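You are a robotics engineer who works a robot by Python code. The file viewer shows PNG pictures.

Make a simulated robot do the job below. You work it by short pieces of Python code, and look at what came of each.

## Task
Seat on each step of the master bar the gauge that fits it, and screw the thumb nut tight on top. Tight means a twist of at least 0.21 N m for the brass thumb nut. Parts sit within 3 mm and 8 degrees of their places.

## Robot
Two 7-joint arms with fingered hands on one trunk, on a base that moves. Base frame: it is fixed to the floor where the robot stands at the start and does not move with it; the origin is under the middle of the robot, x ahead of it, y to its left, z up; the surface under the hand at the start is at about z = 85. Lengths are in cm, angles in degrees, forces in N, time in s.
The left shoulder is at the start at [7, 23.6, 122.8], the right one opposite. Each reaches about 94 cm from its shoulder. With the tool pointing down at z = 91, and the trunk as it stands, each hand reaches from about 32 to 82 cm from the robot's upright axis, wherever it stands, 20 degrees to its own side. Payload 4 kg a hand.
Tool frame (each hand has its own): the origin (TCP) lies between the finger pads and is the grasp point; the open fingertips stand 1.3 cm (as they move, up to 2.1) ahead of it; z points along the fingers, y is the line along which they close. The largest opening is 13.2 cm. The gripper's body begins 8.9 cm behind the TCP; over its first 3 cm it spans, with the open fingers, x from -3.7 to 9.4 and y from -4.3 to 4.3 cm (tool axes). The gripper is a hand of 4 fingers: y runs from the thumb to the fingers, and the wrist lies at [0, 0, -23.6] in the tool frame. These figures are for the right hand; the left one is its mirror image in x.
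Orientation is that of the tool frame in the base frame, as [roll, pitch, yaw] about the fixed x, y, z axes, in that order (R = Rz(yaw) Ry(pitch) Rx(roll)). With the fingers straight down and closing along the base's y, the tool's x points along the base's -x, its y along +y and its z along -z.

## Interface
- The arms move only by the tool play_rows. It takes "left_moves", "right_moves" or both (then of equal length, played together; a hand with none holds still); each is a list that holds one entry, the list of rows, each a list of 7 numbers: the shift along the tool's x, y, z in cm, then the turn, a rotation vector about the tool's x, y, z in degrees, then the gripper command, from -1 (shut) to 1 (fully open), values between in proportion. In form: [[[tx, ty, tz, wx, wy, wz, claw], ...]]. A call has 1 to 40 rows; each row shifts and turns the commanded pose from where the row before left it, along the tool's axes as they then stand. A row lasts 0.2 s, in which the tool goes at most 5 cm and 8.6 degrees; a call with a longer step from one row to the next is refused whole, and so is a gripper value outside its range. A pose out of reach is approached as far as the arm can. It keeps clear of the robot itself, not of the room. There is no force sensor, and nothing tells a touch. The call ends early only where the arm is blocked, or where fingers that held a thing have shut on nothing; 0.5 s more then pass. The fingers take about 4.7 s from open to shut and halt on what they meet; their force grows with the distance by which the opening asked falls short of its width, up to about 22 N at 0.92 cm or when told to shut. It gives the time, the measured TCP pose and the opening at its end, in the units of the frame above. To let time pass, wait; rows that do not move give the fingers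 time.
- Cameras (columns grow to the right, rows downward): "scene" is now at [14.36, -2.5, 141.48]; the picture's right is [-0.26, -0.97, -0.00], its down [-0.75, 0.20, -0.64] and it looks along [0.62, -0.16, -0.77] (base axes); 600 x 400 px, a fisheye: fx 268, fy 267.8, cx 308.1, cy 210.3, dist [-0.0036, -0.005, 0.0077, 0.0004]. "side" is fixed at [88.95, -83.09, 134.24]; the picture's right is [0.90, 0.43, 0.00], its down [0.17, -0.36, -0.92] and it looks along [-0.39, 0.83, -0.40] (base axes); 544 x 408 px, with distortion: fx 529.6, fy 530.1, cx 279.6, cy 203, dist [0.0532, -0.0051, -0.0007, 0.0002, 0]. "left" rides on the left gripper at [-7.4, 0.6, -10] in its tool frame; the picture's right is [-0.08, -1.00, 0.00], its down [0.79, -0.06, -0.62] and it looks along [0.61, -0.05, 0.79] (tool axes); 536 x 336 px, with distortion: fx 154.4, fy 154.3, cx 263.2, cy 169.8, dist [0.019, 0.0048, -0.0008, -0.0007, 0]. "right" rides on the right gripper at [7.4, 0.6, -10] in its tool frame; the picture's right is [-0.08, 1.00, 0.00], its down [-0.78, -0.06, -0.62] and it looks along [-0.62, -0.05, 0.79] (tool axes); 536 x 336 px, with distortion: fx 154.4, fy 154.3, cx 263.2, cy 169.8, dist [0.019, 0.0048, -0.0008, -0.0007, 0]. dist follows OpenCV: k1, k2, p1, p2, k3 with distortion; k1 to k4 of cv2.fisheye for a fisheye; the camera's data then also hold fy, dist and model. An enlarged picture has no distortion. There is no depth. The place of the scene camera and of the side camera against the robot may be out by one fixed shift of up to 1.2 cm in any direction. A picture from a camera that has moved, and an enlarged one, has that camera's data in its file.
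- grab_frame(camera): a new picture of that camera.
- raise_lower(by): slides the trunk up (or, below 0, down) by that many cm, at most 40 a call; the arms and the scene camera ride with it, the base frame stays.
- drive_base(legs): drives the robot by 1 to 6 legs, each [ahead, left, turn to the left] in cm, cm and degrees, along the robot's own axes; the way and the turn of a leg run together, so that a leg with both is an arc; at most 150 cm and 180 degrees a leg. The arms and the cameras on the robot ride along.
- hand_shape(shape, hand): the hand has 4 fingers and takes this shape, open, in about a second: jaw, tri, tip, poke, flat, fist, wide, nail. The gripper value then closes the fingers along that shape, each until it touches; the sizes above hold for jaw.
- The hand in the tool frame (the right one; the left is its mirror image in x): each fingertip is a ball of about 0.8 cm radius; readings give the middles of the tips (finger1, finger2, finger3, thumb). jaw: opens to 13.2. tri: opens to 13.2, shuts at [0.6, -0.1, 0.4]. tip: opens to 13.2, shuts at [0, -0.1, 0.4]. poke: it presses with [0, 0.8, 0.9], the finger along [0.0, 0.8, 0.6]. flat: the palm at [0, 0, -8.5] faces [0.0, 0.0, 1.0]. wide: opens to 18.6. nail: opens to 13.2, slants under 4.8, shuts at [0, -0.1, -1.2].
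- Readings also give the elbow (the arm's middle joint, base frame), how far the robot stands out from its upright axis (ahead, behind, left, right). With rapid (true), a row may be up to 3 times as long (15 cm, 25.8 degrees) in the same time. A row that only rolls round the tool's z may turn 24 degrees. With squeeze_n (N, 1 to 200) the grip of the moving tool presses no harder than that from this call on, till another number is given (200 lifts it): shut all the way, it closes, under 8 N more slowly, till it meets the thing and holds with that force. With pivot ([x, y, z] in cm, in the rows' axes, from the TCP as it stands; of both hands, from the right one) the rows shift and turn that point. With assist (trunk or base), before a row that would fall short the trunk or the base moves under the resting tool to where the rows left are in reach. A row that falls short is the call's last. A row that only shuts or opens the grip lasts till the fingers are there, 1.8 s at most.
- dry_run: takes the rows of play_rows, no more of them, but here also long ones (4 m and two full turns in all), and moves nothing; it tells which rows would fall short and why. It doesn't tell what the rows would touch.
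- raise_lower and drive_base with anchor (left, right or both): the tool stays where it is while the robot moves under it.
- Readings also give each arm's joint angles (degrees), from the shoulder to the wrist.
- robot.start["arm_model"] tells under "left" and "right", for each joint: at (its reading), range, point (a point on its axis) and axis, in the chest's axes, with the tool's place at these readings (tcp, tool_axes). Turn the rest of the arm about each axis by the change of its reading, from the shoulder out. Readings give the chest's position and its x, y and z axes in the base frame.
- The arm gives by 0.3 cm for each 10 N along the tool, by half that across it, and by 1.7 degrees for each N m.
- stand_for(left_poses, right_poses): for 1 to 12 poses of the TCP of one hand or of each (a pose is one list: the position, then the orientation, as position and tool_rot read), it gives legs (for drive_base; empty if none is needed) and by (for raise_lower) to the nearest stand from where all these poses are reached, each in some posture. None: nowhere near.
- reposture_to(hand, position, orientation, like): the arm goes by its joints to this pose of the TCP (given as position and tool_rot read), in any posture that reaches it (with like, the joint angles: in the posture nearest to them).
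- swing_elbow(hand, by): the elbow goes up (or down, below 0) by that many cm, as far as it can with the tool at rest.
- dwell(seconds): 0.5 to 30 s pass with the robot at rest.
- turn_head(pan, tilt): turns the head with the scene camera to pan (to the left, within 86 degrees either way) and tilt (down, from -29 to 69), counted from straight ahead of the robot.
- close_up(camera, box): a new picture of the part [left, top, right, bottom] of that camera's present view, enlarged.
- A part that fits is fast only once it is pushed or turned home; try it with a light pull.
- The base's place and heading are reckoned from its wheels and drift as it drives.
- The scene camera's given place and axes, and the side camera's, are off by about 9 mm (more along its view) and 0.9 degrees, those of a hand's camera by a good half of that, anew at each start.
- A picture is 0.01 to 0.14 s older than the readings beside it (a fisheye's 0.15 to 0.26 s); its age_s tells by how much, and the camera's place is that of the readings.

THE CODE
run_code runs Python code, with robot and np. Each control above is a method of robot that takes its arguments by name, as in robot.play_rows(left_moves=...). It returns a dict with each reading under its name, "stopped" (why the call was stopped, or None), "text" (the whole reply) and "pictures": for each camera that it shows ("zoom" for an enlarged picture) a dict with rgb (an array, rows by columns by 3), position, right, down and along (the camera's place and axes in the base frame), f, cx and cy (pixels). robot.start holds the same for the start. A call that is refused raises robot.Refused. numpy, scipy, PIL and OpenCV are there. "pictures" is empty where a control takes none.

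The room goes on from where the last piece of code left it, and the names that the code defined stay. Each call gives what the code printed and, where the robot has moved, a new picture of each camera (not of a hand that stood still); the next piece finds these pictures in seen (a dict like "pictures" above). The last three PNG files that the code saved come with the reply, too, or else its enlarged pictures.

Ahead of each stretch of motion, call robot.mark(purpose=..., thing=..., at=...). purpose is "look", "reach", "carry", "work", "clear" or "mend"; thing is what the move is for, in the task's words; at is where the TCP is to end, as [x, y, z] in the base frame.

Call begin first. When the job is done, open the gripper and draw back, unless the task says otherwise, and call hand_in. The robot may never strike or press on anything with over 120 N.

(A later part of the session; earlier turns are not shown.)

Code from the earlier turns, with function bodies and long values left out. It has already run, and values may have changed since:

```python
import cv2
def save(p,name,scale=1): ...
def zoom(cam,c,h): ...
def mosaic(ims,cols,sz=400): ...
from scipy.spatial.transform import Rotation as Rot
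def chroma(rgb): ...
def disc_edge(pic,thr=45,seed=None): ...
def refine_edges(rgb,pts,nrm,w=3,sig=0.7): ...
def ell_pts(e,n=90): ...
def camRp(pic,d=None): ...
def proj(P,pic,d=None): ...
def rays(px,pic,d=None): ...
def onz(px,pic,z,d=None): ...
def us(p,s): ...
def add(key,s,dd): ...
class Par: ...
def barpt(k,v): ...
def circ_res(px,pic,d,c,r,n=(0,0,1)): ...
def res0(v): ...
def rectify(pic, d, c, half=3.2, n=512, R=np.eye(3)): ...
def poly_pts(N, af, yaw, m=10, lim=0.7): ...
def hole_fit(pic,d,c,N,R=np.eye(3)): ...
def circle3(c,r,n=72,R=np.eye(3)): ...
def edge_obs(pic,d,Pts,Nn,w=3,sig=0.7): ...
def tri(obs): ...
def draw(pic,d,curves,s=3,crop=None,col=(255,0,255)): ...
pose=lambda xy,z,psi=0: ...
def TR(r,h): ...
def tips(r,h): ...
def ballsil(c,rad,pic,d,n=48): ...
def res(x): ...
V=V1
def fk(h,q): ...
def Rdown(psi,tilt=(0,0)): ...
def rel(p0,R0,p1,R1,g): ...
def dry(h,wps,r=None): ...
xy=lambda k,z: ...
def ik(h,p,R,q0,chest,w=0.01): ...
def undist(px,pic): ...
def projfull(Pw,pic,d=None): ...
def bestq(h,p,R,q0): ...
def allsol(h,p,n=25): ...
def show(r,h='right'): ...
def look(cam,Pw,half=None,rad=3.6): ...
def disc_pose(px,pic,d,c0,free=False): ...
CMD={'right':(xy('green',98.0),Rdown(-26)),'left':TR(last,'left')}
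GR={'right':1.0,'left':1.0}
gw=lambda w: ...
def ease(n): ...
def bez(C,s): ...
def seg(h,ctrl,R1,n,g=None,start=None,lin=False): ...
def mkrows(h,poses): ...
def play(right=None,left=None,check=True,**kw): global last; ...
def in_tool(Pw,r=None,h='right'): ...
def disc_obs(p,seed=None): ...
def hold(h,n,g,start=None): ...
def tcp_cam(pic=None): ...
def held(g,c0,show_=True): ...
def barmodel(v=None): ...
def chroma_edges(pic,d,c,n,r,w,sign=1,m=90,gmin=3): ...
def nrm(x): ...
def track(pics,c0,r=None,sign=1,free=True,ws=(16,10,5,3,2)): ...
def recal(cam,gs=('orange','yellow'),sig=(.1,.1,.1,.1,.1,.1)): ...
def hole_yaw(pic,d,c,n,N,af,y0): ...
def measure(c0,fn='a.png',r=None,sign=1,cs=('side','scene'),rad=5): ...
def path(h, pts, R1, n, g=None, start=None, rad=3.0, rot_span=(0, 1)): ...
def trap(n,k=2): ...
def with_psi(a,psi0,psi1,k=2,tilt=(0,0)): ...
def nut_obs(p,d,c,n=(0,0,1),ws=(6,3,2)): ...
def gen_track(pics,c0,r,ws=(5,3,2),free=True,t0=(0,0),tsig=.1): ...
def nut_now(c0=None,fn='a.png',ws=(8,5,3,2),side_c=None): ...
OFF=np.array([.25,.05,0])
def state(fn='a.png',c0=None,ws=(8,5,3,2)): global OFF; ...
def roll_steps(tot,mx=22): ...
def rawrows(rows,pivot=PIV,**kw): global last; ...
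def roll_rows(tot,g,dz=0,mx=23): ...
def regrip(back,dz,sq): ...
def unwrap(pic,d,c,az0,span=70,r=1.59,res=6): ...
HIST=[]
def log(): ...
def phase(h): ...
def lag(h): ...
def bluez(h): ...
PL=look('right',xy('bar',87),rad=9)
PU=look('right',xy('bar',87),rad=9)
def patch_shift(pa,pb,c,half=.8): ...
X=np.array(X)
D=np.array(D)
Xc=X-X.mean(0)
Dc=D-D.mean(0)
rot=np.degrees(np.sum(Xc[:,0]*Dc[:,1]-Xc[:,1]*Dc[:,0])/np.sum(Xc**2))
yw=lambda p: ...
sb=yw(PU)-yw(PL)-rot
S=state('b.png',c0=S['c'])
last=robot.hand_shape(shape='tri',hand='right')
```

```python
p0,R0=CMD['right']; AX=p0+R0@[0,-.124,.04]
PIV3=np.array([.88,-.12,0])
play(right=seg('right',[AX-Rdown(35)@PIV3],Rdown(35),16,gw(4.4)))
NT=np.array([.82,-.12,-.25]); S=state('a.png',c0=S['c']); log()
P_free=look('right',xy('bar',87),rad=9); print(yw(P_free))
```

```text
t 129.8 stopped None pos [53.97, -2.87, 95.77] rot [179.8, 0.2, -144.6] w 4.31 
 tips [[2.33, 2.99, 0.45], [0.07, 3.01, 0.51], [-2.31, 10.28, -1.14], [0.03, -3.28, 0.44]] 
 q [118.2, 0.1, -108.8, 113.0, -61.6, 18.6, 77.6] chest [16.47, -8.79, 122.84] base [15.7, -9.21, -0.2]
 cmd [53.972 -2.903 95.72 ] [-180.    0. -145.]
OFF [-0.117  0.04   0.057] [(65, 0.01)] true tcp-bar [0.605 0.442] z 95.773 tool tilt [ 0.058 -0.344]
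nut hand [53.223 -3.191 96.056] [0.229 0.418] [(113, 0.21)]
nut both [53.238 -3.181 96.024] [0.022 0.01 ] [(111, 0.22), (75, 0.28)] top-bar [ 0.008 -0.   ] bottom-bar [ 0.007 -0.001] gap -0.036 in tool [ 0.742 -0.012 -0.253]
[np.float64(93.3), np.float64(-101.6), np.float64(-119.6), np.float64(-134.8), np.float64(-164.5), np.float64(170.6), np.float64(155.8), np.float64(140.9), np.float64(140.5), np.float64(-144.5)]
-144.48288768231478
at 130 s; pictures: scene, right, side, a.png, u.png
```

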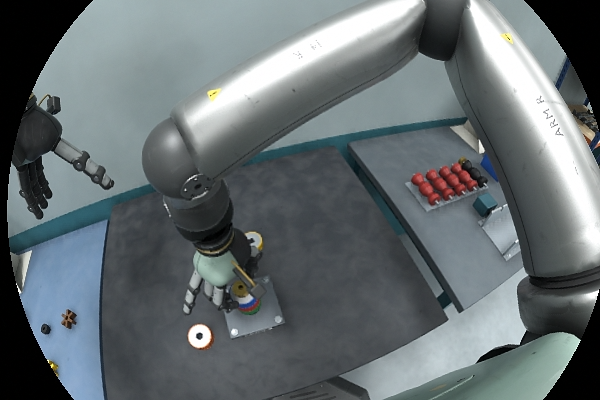

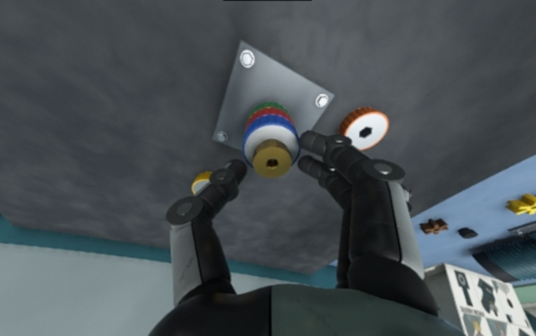

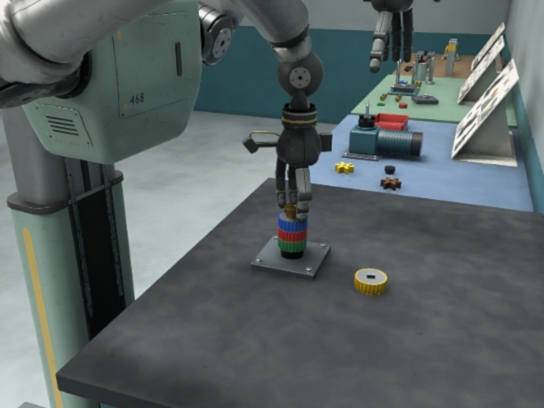

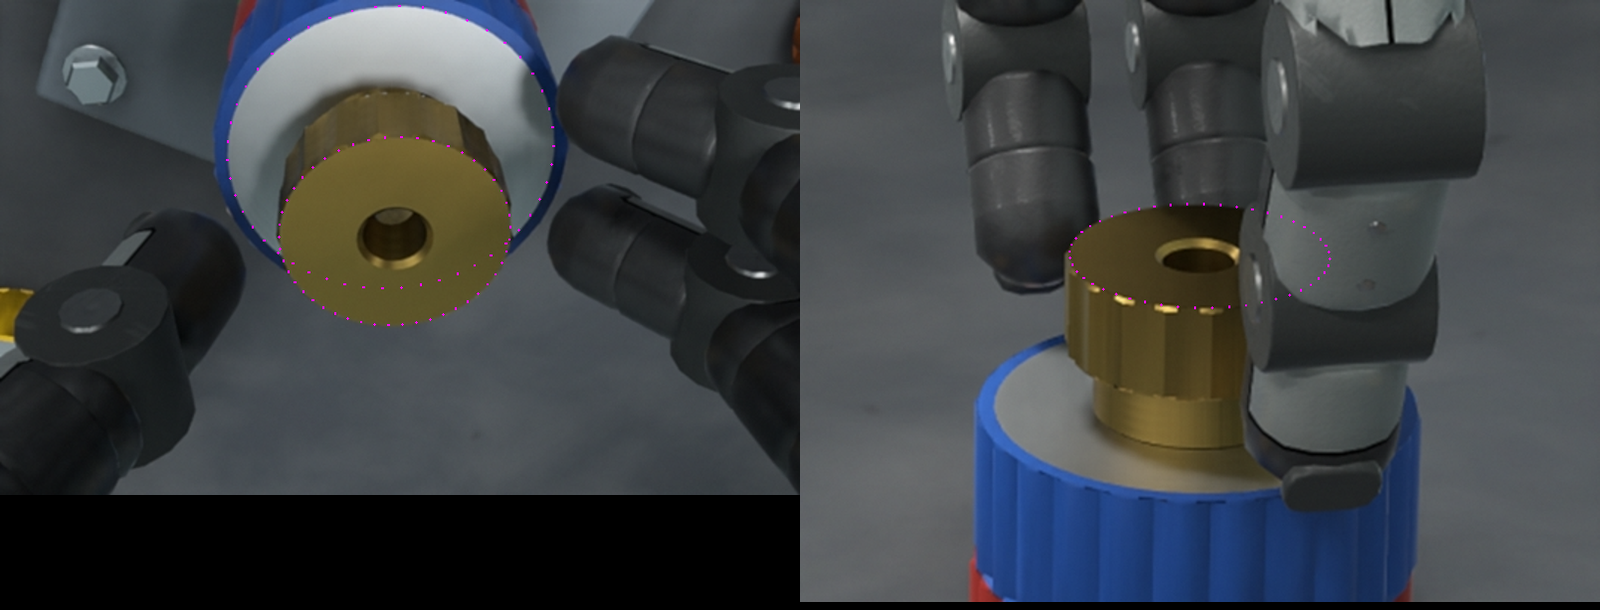

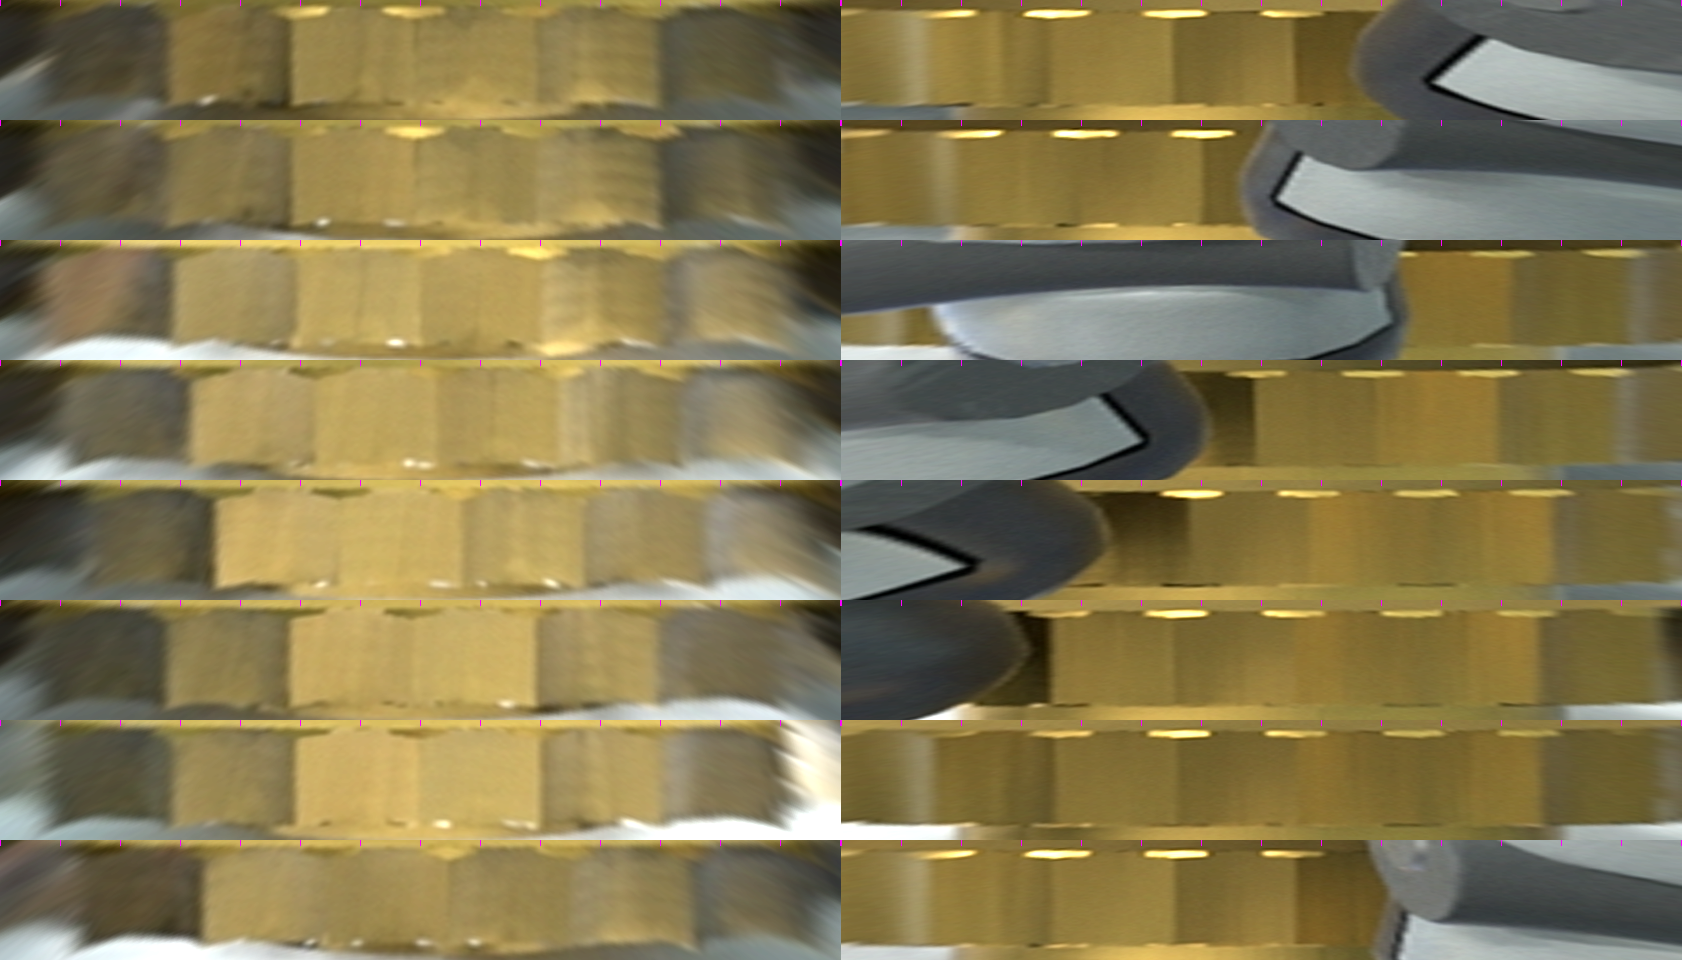

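```python
PIV3=np.array([.85,-.08,0])
rawrows([[0,0,0,0,0,0,-1]],pivot=PIV3,squeeze_n=200); S=state('a.png',c0=S['c']); log()
assert abs(S['c'][2]-96.03)<.05
rawrows([[0,0,0,0,0,3.75,-1]]*4,pivot=PIV3); S=state('b.png',c0=S['c']); log(); print([lag(h) for h in HIST[-4:]],[bluez(h) for h in HIST[-4:]])
```

```text
t 131.7 stopped None pos [53.98, -2.87, 95.69] rot [179.8, 0.2, -144.6] w 2.15 
 tips [[2.3, 1.7, 0.51], [-0.01, 1.93, 0.48], [-2.29, 9.31, -0.42], [0.02, -2.1, 0.42]] 
 q [118.2, 0.1, -108.8, 113.0, -61.6, 18.6, 77.6] chest [16.49, -8.77, 122.84] base [15.7, -9.21, -0.2]
 cmd [53.972 -2.903 95.72 ] [-180.    0. -145.]
OFF [-0.118  0.047  0.059] [(38, 0.01)] true tcp-bar [0.662 0.485] z 95.78 tool tilt [ 0.041 -0.386]
nut hand [53.217 -3.194 96.062] [0.282 0.319] [(116, 0.05)]
nut both [53.237 -3.179 96.02 ] [-0.052 -0.033] [(115, 0.24), (74, 0.26)] top-bar [0.006 0.001] bottom-bar [0.008 0.003] gap -0.04 in tool [ 0.814 -0.013 -0.243]
[np.float64(93.3), np.float64(-101.6), np.float64(-119.6), np.float64(-134.8), np.float64(-164.5), np.float64(170.6), np.float64(155.8), np.float64(140.9), np.float64(140.5), np.float64(-144.5), np.float64(-144.6)]
t 132.9 stopped None pos [54.2, -3.06, 95.67] rot [179.5, -0.1, -159.2] w 2.14 
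 tips [[2.26, 1.63, 0.44], [-0.01, 1.93, 0.48], [-2.28, 7.72, 0.36], [-0.09, -1.94, 0.27]] 
 q [116.4, 1.0, -107.4, 112.8, -63.8, 17.8, 91.0] chest [16.53, -8.78, 122.84] base [15.7, -9.21, -0.2]
 cmd [54.093 -3.09  95.72 ] [ 180.    0. -160.]
OFF [-0.05   0.153 -0.038] [(40, 0.01)] true tcp-bar [0.788 0.314] z 95.753 tool tilt [ 0.148 -0.527]
nut hand [53.211 -3.198 96.077] [0.334 0.323] [(112, 0.04)]
nut both [53.238 -3.187 96.027] [-0.209 -0.219] [(112, 0.24), (63, 0.27)] top-bar [ 0.008 -0.006] bottom-bar [0.015 0.001] gap -0.033 in tool [ 0.843 -0.018 -0.275]
[np.float64(93.3), np.float64(-101.6), np.float64(-119.6), np.float64(-134.8), np.float64(-164.5), np.float64(170.6), np.float64(155.8), np.float64(140.9), np.float64(140.5), np.float64(-144.5), np.float64(-144.6), np.float64(-159.0)]
[9.4, 13.8, 14.6, 4.6] [-0.0397, -0.0416, -0.0391, -0.0394]
at 133 s; pictures: scene, right, side, a.png, b.png, u.png
```

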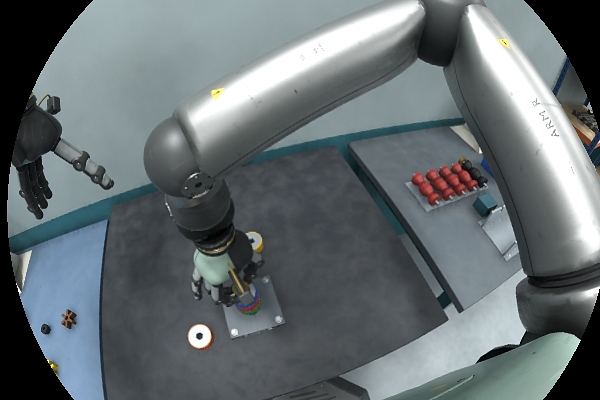

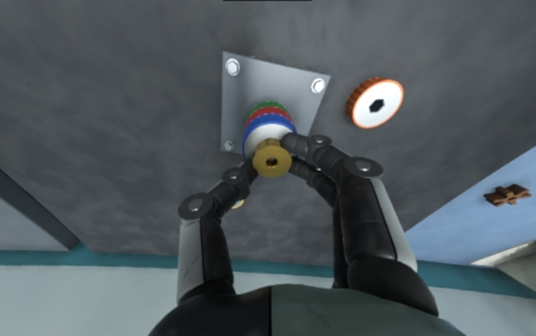

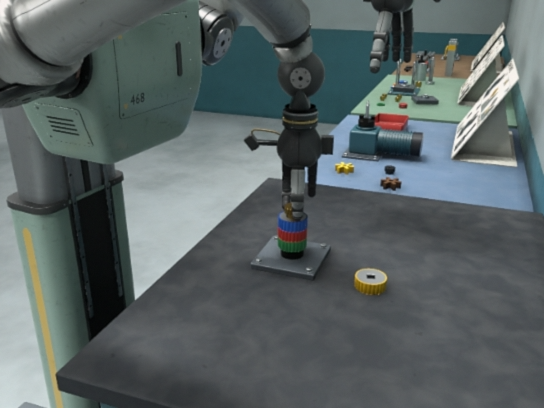

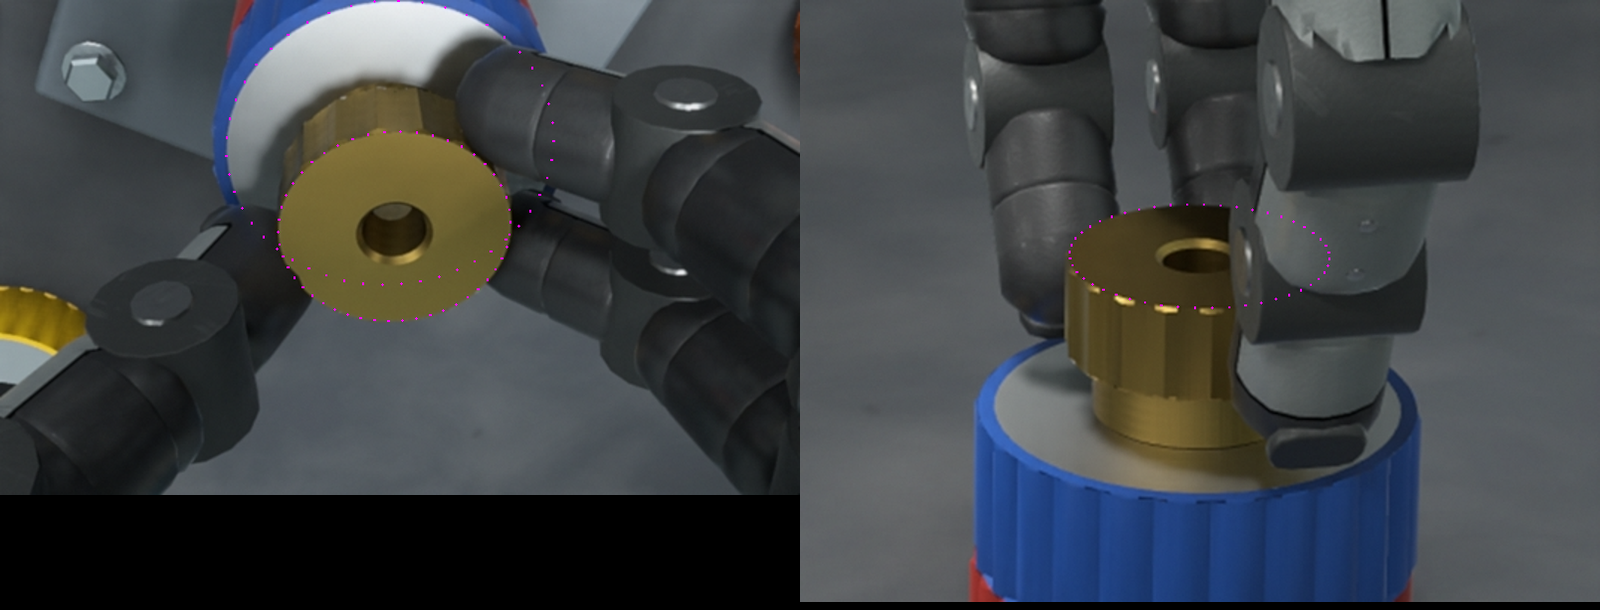

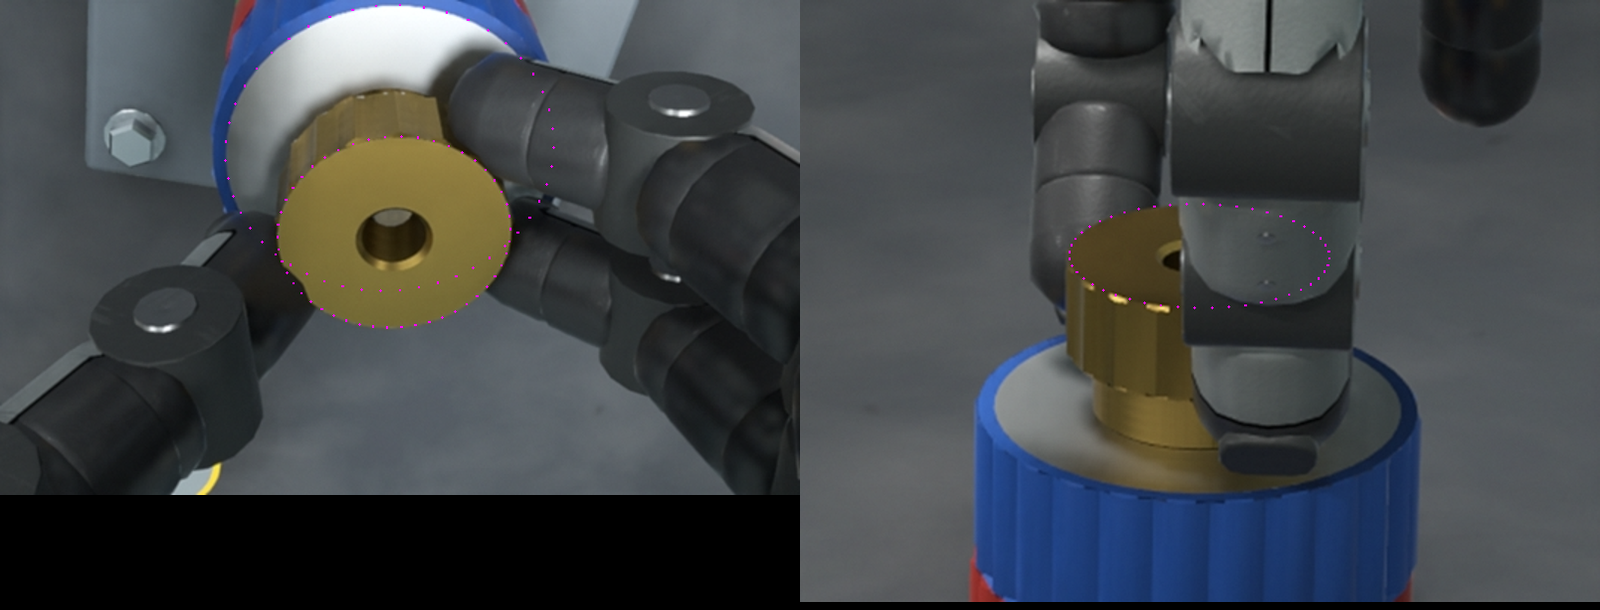

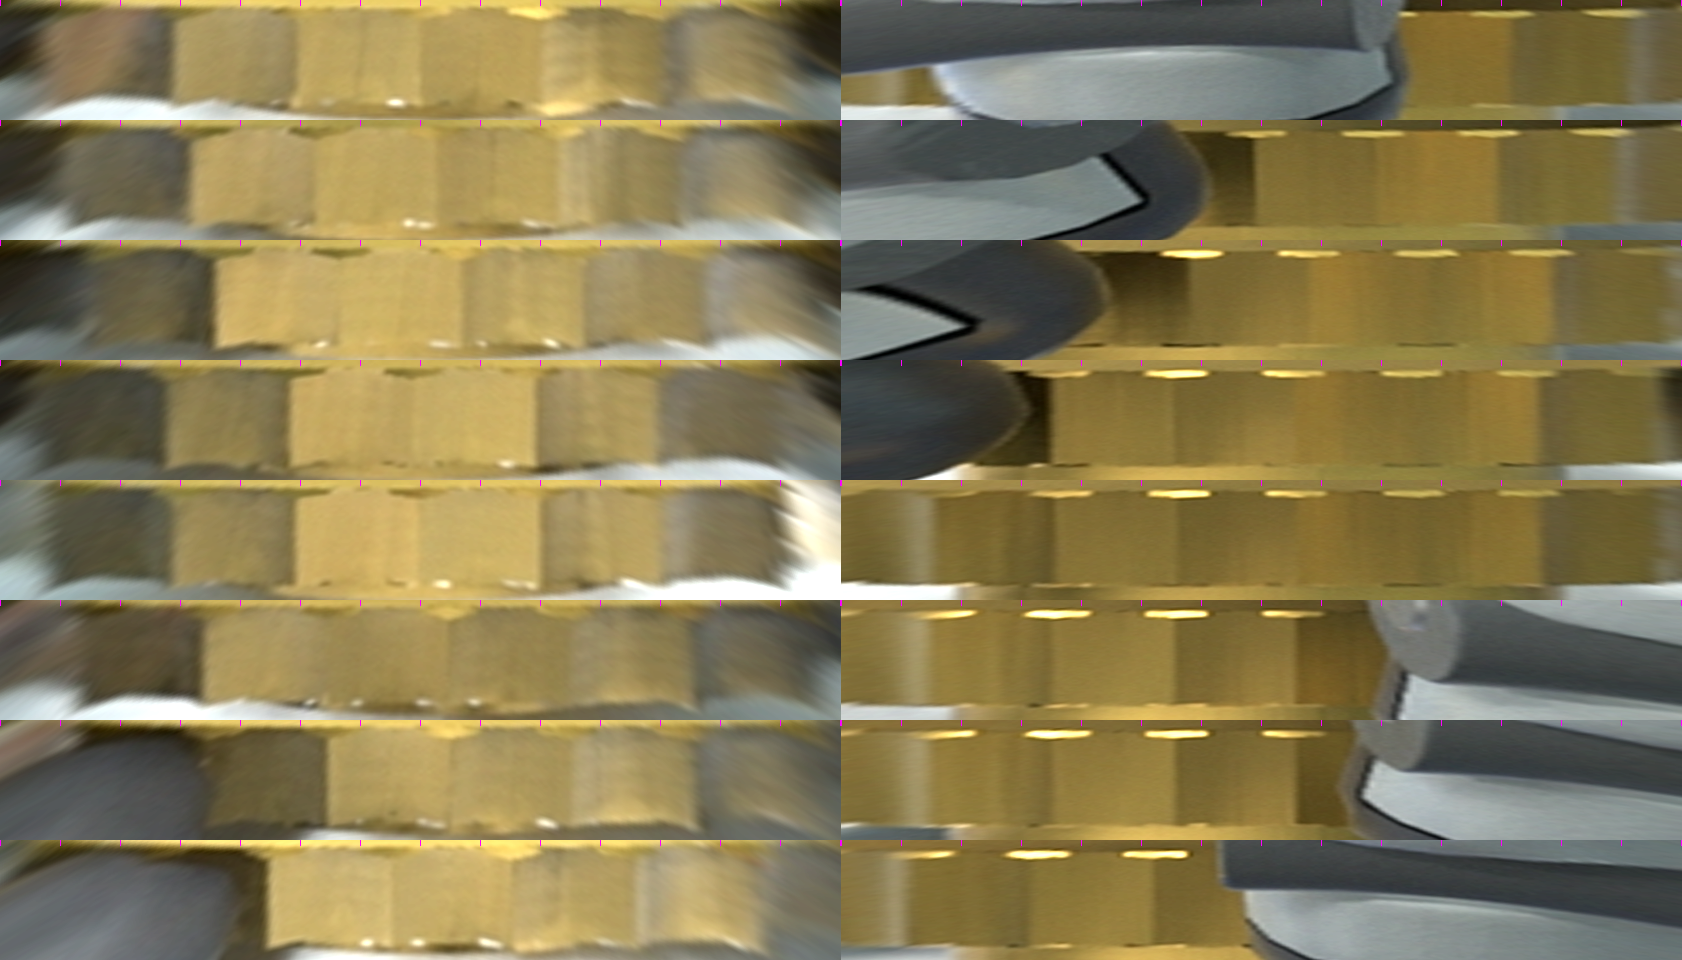

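```python
P_l1=look('right',xy('bar',87),rad=9)
rawrows([[0,0,0,0,0,3.75,-1]]*4,pivot=PIV3); S=state('b.png',c0=S['c']); log(); print([lag(h) for h in HIST[-4:]],[bluez(h) for h in HIST[-4:]])
P_l2=look('right',xy('bar',87),rad=9)
def true_dyaw(pa,pb):
    X=[];D=[]
    for a in (45,135,225,315):
        c=barpt(('b',a),V)-OFF
        try: d,q=patch_shift(pa,pb,c)
        except Exception as e: continue
        if q>.85: X.append(c[:2]);D.append(d)
    X=np.array(X);D=np.array(D);Xc=X-X.mean(0);Dc=D-D.mean(0)
    rot=np.degrees(np.sum(Xc[:,0]*Dc[:,1]-Xc[:,1]*Dc[:,0])/np.sum(Xc**2))
    return (yw(pb)-yw(pa)-rot+180)%360-180,len(X)
print(true_dyaw(P_free,P_l1),true_dyaw(P_l1,P_l2))
```

```text
t 134.0 stopped None pos [54.23, -3.16, 95.67] rot [179.7, -0.2, -173.9] w 2.08 
 tips [[2.26, 1.63, 0.44], [-0.05, 1.88, 0.44], [-2.28, 7.72, 0.36], [-0.09, -1.94, 0.27]] 
 q [115.5, 1.6, -106.4, 112.6, -65.5, 17.5, 105.2] chest [16.61, -8.93, 122.71] base [15.7, -9.21, -0.2]
 cmd [54.162 -3.302 95.72 ] [ 180.    0. -175.]
OFF [-0.169  0.118 -0.072] [(36, 0.01)] true tcp-bar [0.956 0.158] z 95.766 tool tilt [ 0.095 -0.314]
nut hand [53.213 -3.19  96.062] [-0.046  0.145] [(111, 0.02)]
nut both [53.23  -3.189 96.03 ] [-0.489 -0.194] [(111, 0.23), (67, 0.29)] top-bar [-0.    -0.009] bottom-bar [ 0.017 -0.002] gap -0.03 in tool [ 0.969 -0.064 -0.263]
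[np.float64(93.3), np.float64(-101.6), np.float64(-119.6), np.float64(-134.8), np.float64(-164.5), np.float64(170.6), np.float64(155.8), np.float64(140.9), np.float64(140.5), np.float64(-144.5), np.float64(-144.6), np.float64(-159.0), np.float64(-174.0)]
[13.8, 14.6, 4.6, 10.3] [-0.0416, -0.0391, -0.0394, -0.0425]
(np.float64(-14.411201249184813), 3) (np.float64(-14.89803466132554), 3)
at 134 s; pictures: scene, right, side, b.png, u.png
```

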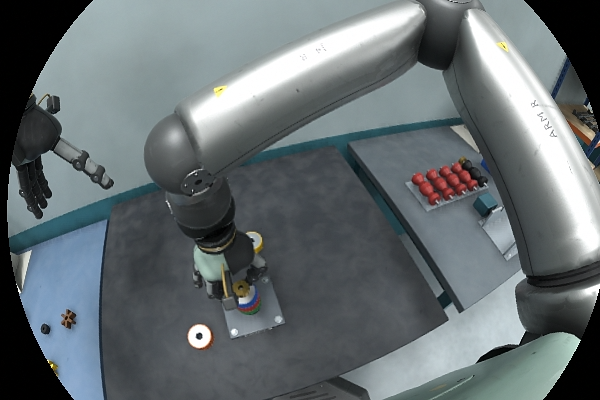

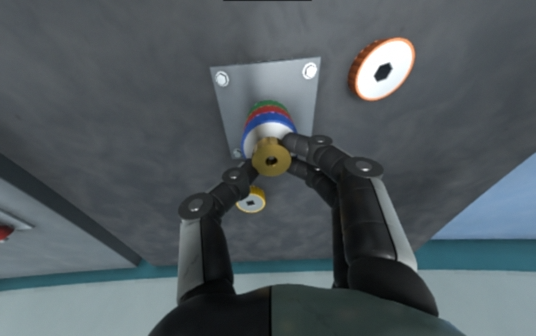

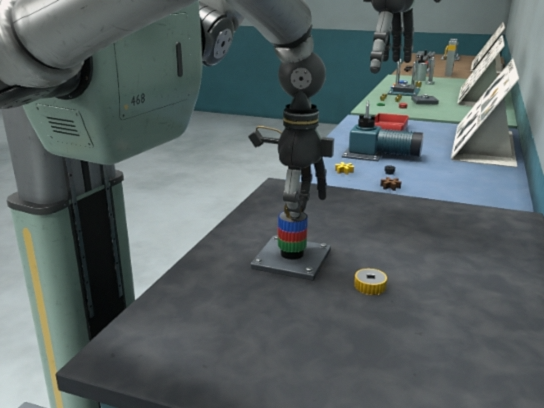

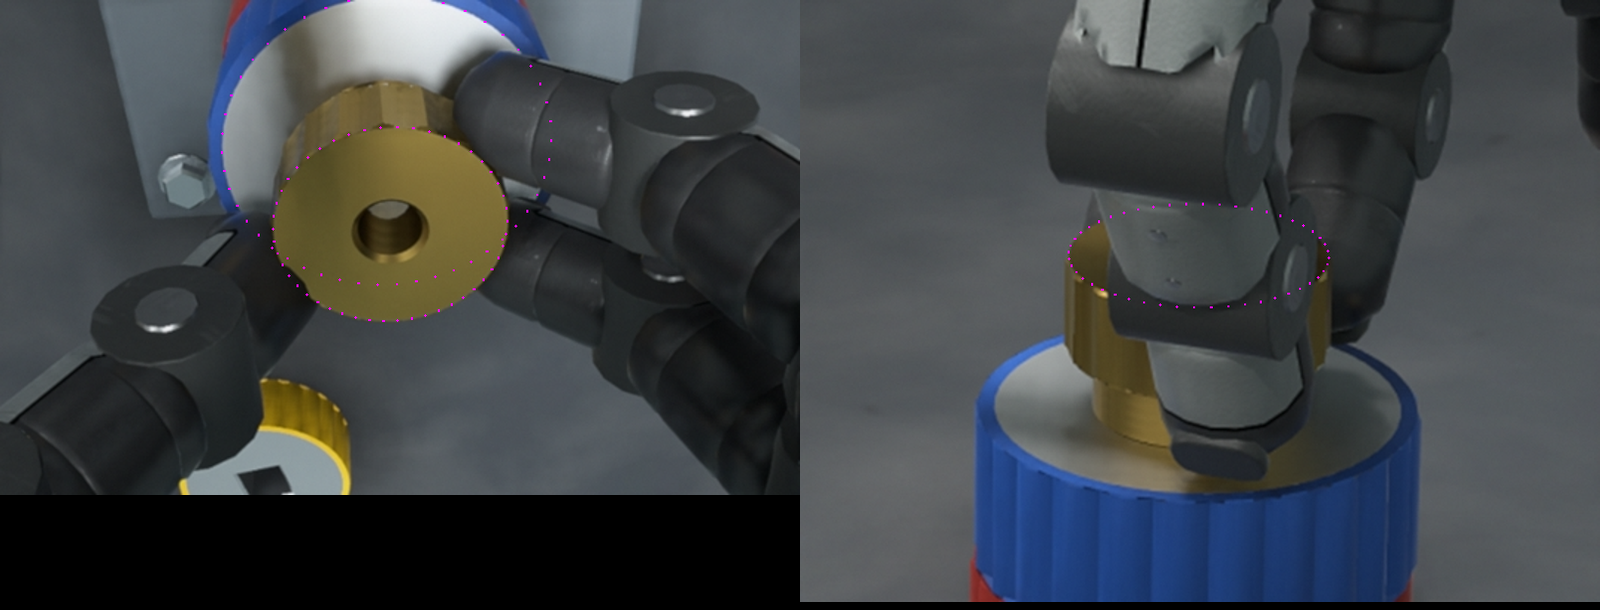

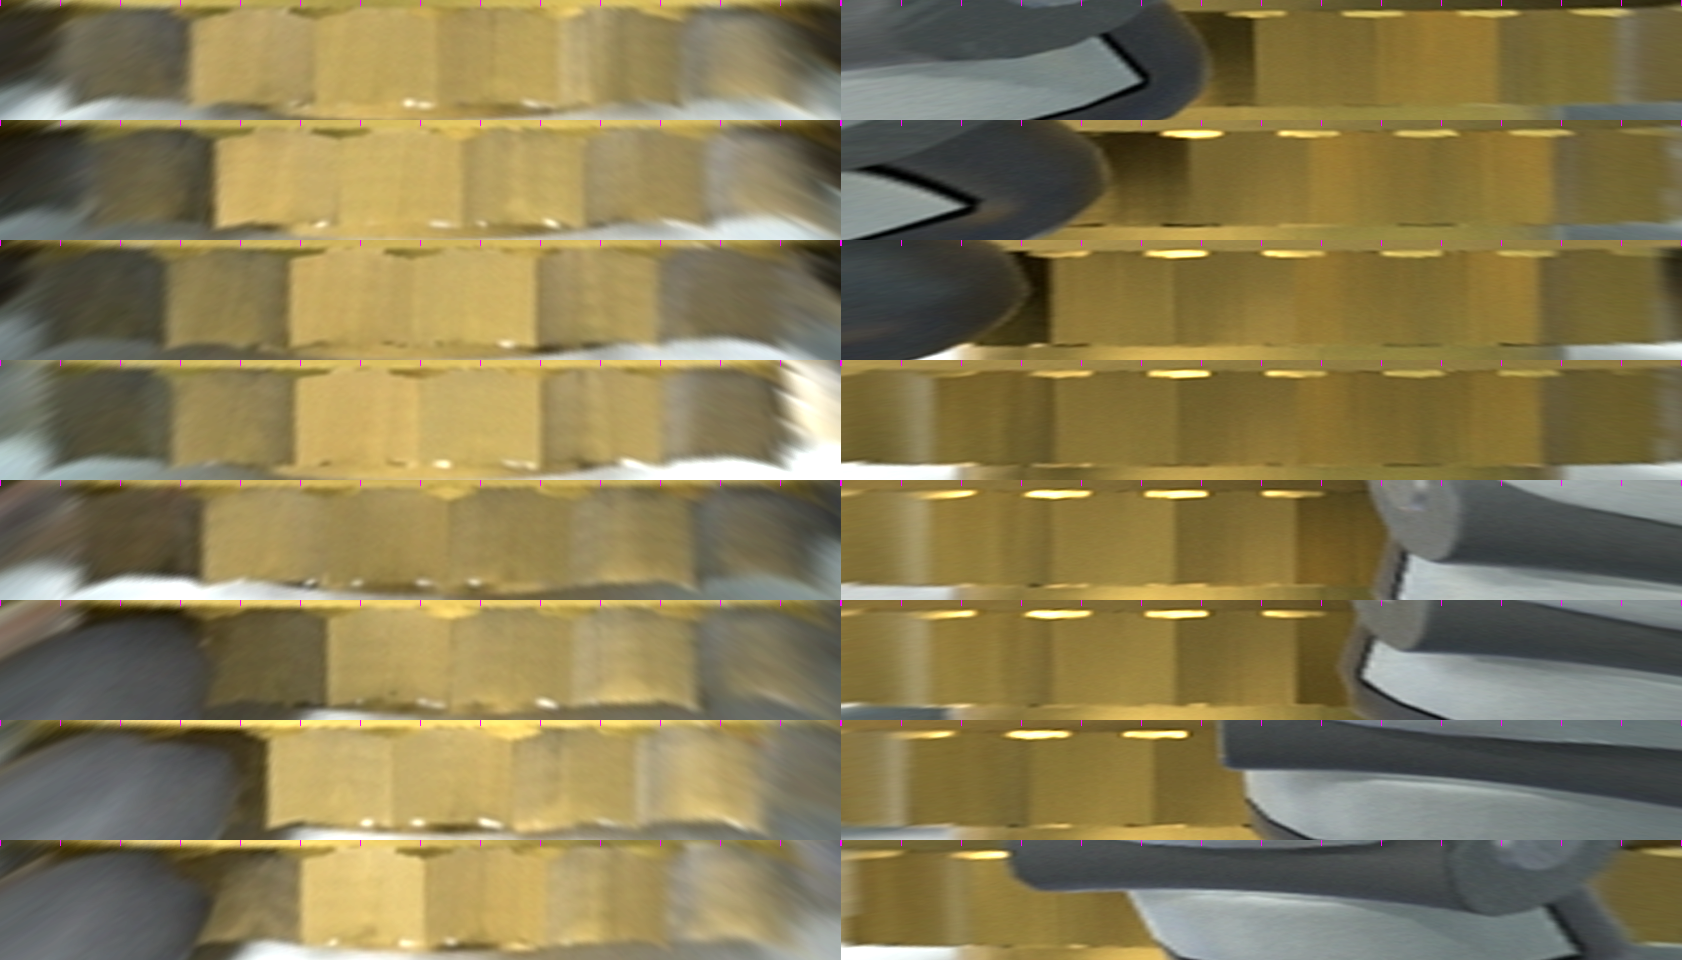

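```python
rawrows([[0,0,0,0,0,3.75,-1]]*4,pivot=PIV3); S=state('b.png',c0=S['c']); log(); print([lag(h) for h in HIST[-4:]],[bluez(h) for h in HIST[-4:]])
P_l3=look('right',xy('bar',87),rad=9); print(true_dyaw(P_l2,P_l3))
```

```text
t 135.3 stopped None pos [54.4, -3.42, 95.73] rot [179.7, 0.0, 170.9] w 2.04 
 tips [[2.31, 1.73, 0.46], [-0.05, 1.88, 0.44], [-2.28, 7.72, 0.36], [-0.04, -1.92, 0.31]] 
 q [114.8, 2.3, -105.6, 113.0, -66.6, 16.8, 120.0] chest [16.64, -8.94, 122.71] base [15.7, -9.21, -0.2]
 cmd [54.173 -3.525 95.72 ] [180.   0. 170.]
OFF [-0.082  0.162  0.005] [(33, 0.01)] true tcp-bar [ 1.036 -0.125] z 95.768 tool tilt [-0.023 -0.316]
nut hand [53.223 -3.191 96.047] [-0.059  0.176] [(102, 0.02)]
nut both [53.236 -3.192 96.026] [-0.116  0.282] [(104, 0.2), (57, 0.55)] top-bar [ 0.006 -0.012] bottom-bar [ 0.01  -0.022] gap -0.034 in tool [ 1.035 -0.048 -0.258]
[np.float64(93.3), np.float64(-101.6), np.float64(-119.6), np.float64(-134.8), np.float64(-164.5), np.float64(170.6), np.float64(155.8), np.float64(140.9), np.float64(140.5), np.float64(-144.5), np.float64(-144.6), np.float64(-159.0), np.float64(-174.0), np.float64(171.0)]
[14.6, 4.6, 10.3, 5.1] [-0.0391, -0.0394, -0.0425, -0.0422]
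(np.float64(-15.075115249263604), 2)
at 135 s; pictures: scene, right, side, b.png, u.png
```

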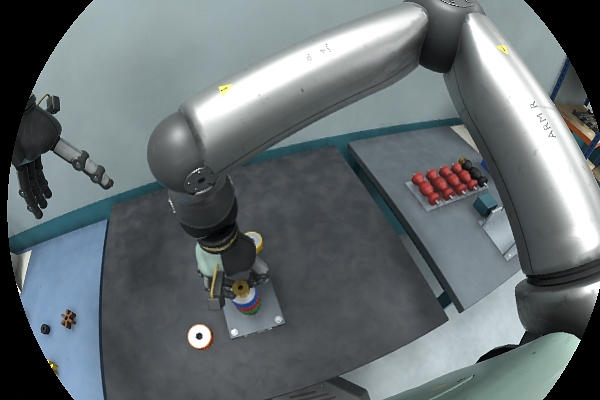

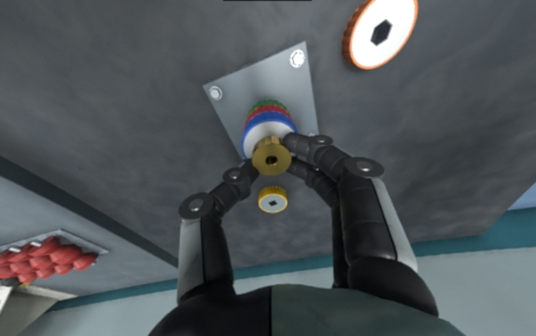

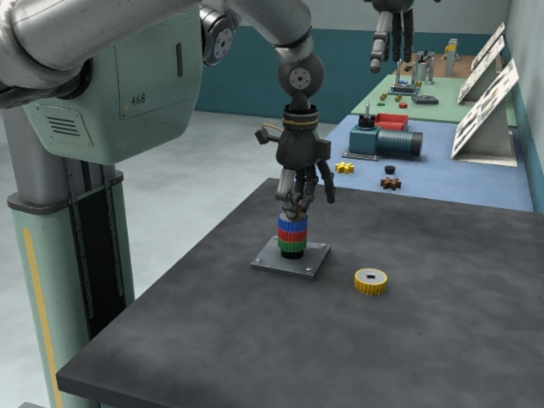

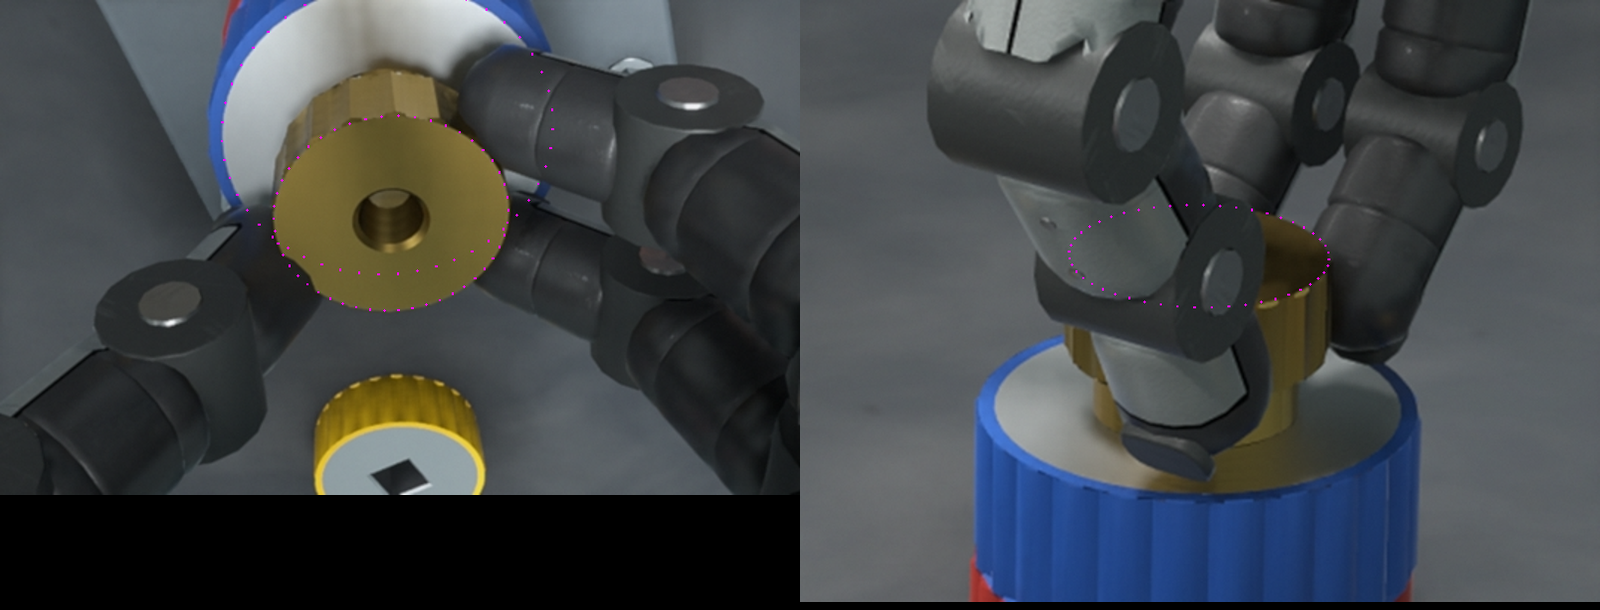

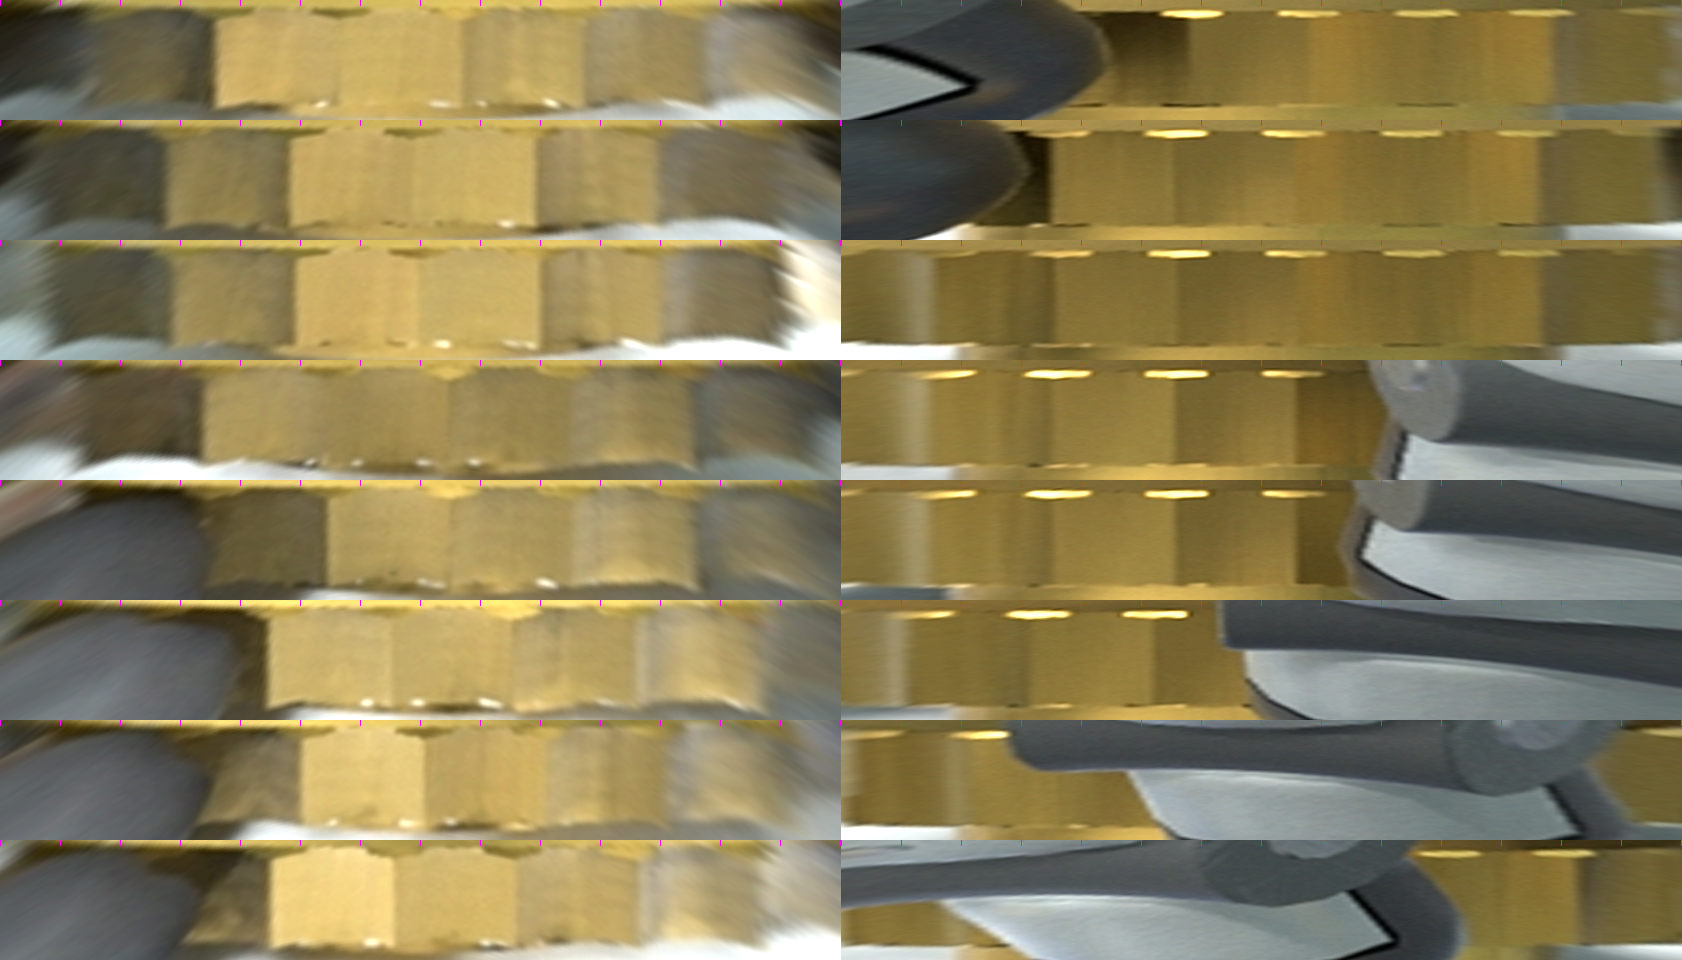

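```python
robot.mark(purpose='clear',thing='brass thumb nut',at=[54,-12,108])
rawrows([[0,0,0,0,0,0,gw(6.0)]],pivot=PIV3)
P_u=look('right',xy('bar',87),rad=9); print(true_dyaw(P_l3,P_u),true_dyaw(P_l2,P_u),true_dyaw(P_l1,P_u),true_dyaw(P_free,P_u))
NT=np.array([.85,-.08,-.25]); S=state('b.png',c0=S['c']); log(); print([lag(h) for h in HIST[-4:]],[bluez(h) for h in HIST[-4:]])
```

```text
t 137.0 stopped None pos [53.89, -3.5, 95.86] rot [179.7, 0.0, 170.5] w 5.89 
 tips [[2.34, 3.75, 0.49], [0.0, 3.71, 0.51], [-2.31, 10.16, -1.17], [-0.03, -3.84, 0.4]] 
 q [114.7, 2.2, -105.6, 113.1, -66.7, 16.9, 120.5] chest [16.35, -8.85, 122.81] base [15.7, -9.21, -0.2]
 cmd [54.173 -3.525 95.72 ] [180.   0. 170.]
code58:12: RuntimeWarning: Mean of empty slice.
  X=np.array(X);D=np.array(D);Xc=X-X.mean(0);Dc=D-D.mean(0)
numpy/_core/_methods.py:144: RuntimeWarning: invalid value encountered in scalar divide
  ret = ret.dtype.type(ret / rcount)
Traceback (most recent call last):
  File "code60", line 4, in <module>
    P_u=look('right',xy('bar',87),rad=9); print(true_dyaw(P_l3,P_u),true_dyaw(P_l2,P_u),true_dyaw(P_l1,P_u),true_dyaw(P_free,P_u))
                                                                                                            ~~~~~~~~~^^^^^^^^^^^^
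  File "code58", line 13, in true_dyaw
    rot=np.degrees(np.sum(Xc[:,0]*Dc[:,1]-Xc[:,1]*Dc[:,0])/np.sum(Xc**2))
                          ~~^^^^^
IndexError: too many indices for array: array is 1-dimensional, but 2 were indexed
at 137 s; pictures: scene, right, side, 438_zoom.png
```

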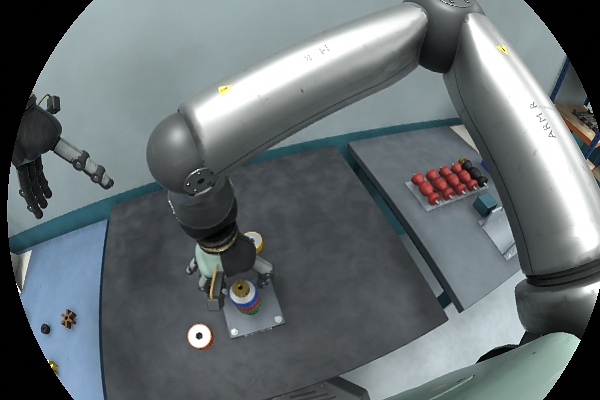

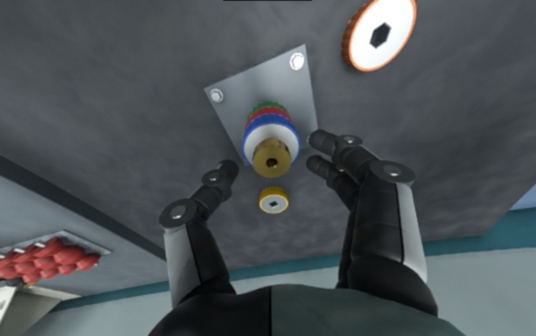

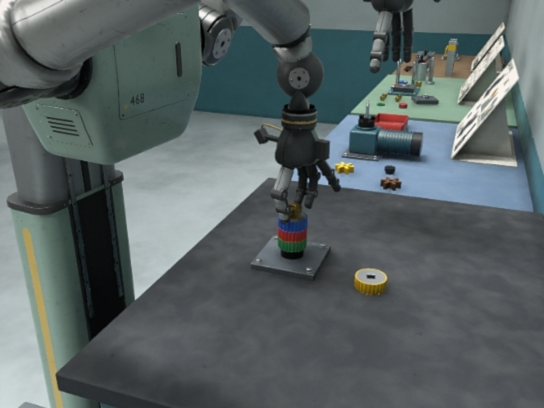

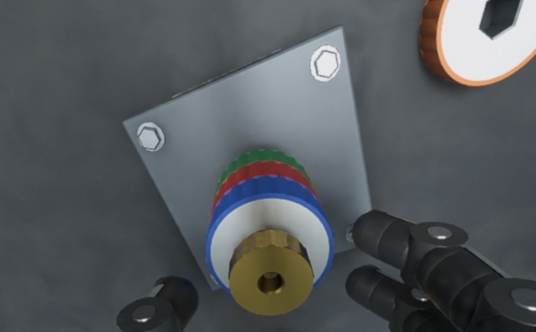

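```python
for n_,pp,cm in (('l3',P_l3,0),('l2',P_l2,-15),('l1',P_l1,-30)):
    try: d,k=true_dyaw(pp,P_u); print(n_,k,'give deg',round(cm-d,2),'twist',round((cm-d)/1.7,2))
    except Exception as e: print(n_,'no match')
print(yw(P_l3),yw(P_u))
NT=np.array([.75,-.05,-.25]); S=state('b.png',c0=S['c']); log(); print([lag(h) for h in HIST[-4:]],[bluez(h) for h in HIST[-4:]])
```

```text
l3 2 give deg 0.35 twist 0.21
l2 2 give deg 0.42 twist 0.25
l1 2 give deg 0.35 twist 0.21
170.98202367647303 170.5737593527576
OFF [-0.193  0.04  -0.073] [(66, 0.0)] true tcp-bar [ 0.801 -0.115] z 95.79 tool tilt [-0.074 -0.216]
nut hand [53.225 -3.191 96.048] [-0.087  0.186] [(111, 0.17)]
nut both [53.238 -3.194 96.026] [-0.212  0.071] [(107, 0.24), (76, 0.25)] top-bar [ 0.008 -0.014] bottom-bar [ 0.015 -0.016] gap -0.034 in tool [ 0.799 -0.029 -0.237]
[np.float64(93.3), np.float64(-101.6), np.float64(-119.6), np.float64(-134.8), np.float64(-164.5), np.float64(170.6), np.float64(155.8), np.float64(140.9), np.float64(140.5), np.float64(-144.5), np.float64(-144.6), np.float64(-159.0), np.float64(-174.0), np.float64(171.0), np.float64(170.6)]
[4.6, 10.3, 5.1, 5.7] [-0.0394, -0.0425, -0.0422, -0.0434]
at 137 s; pictures: b.png, u.png
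```

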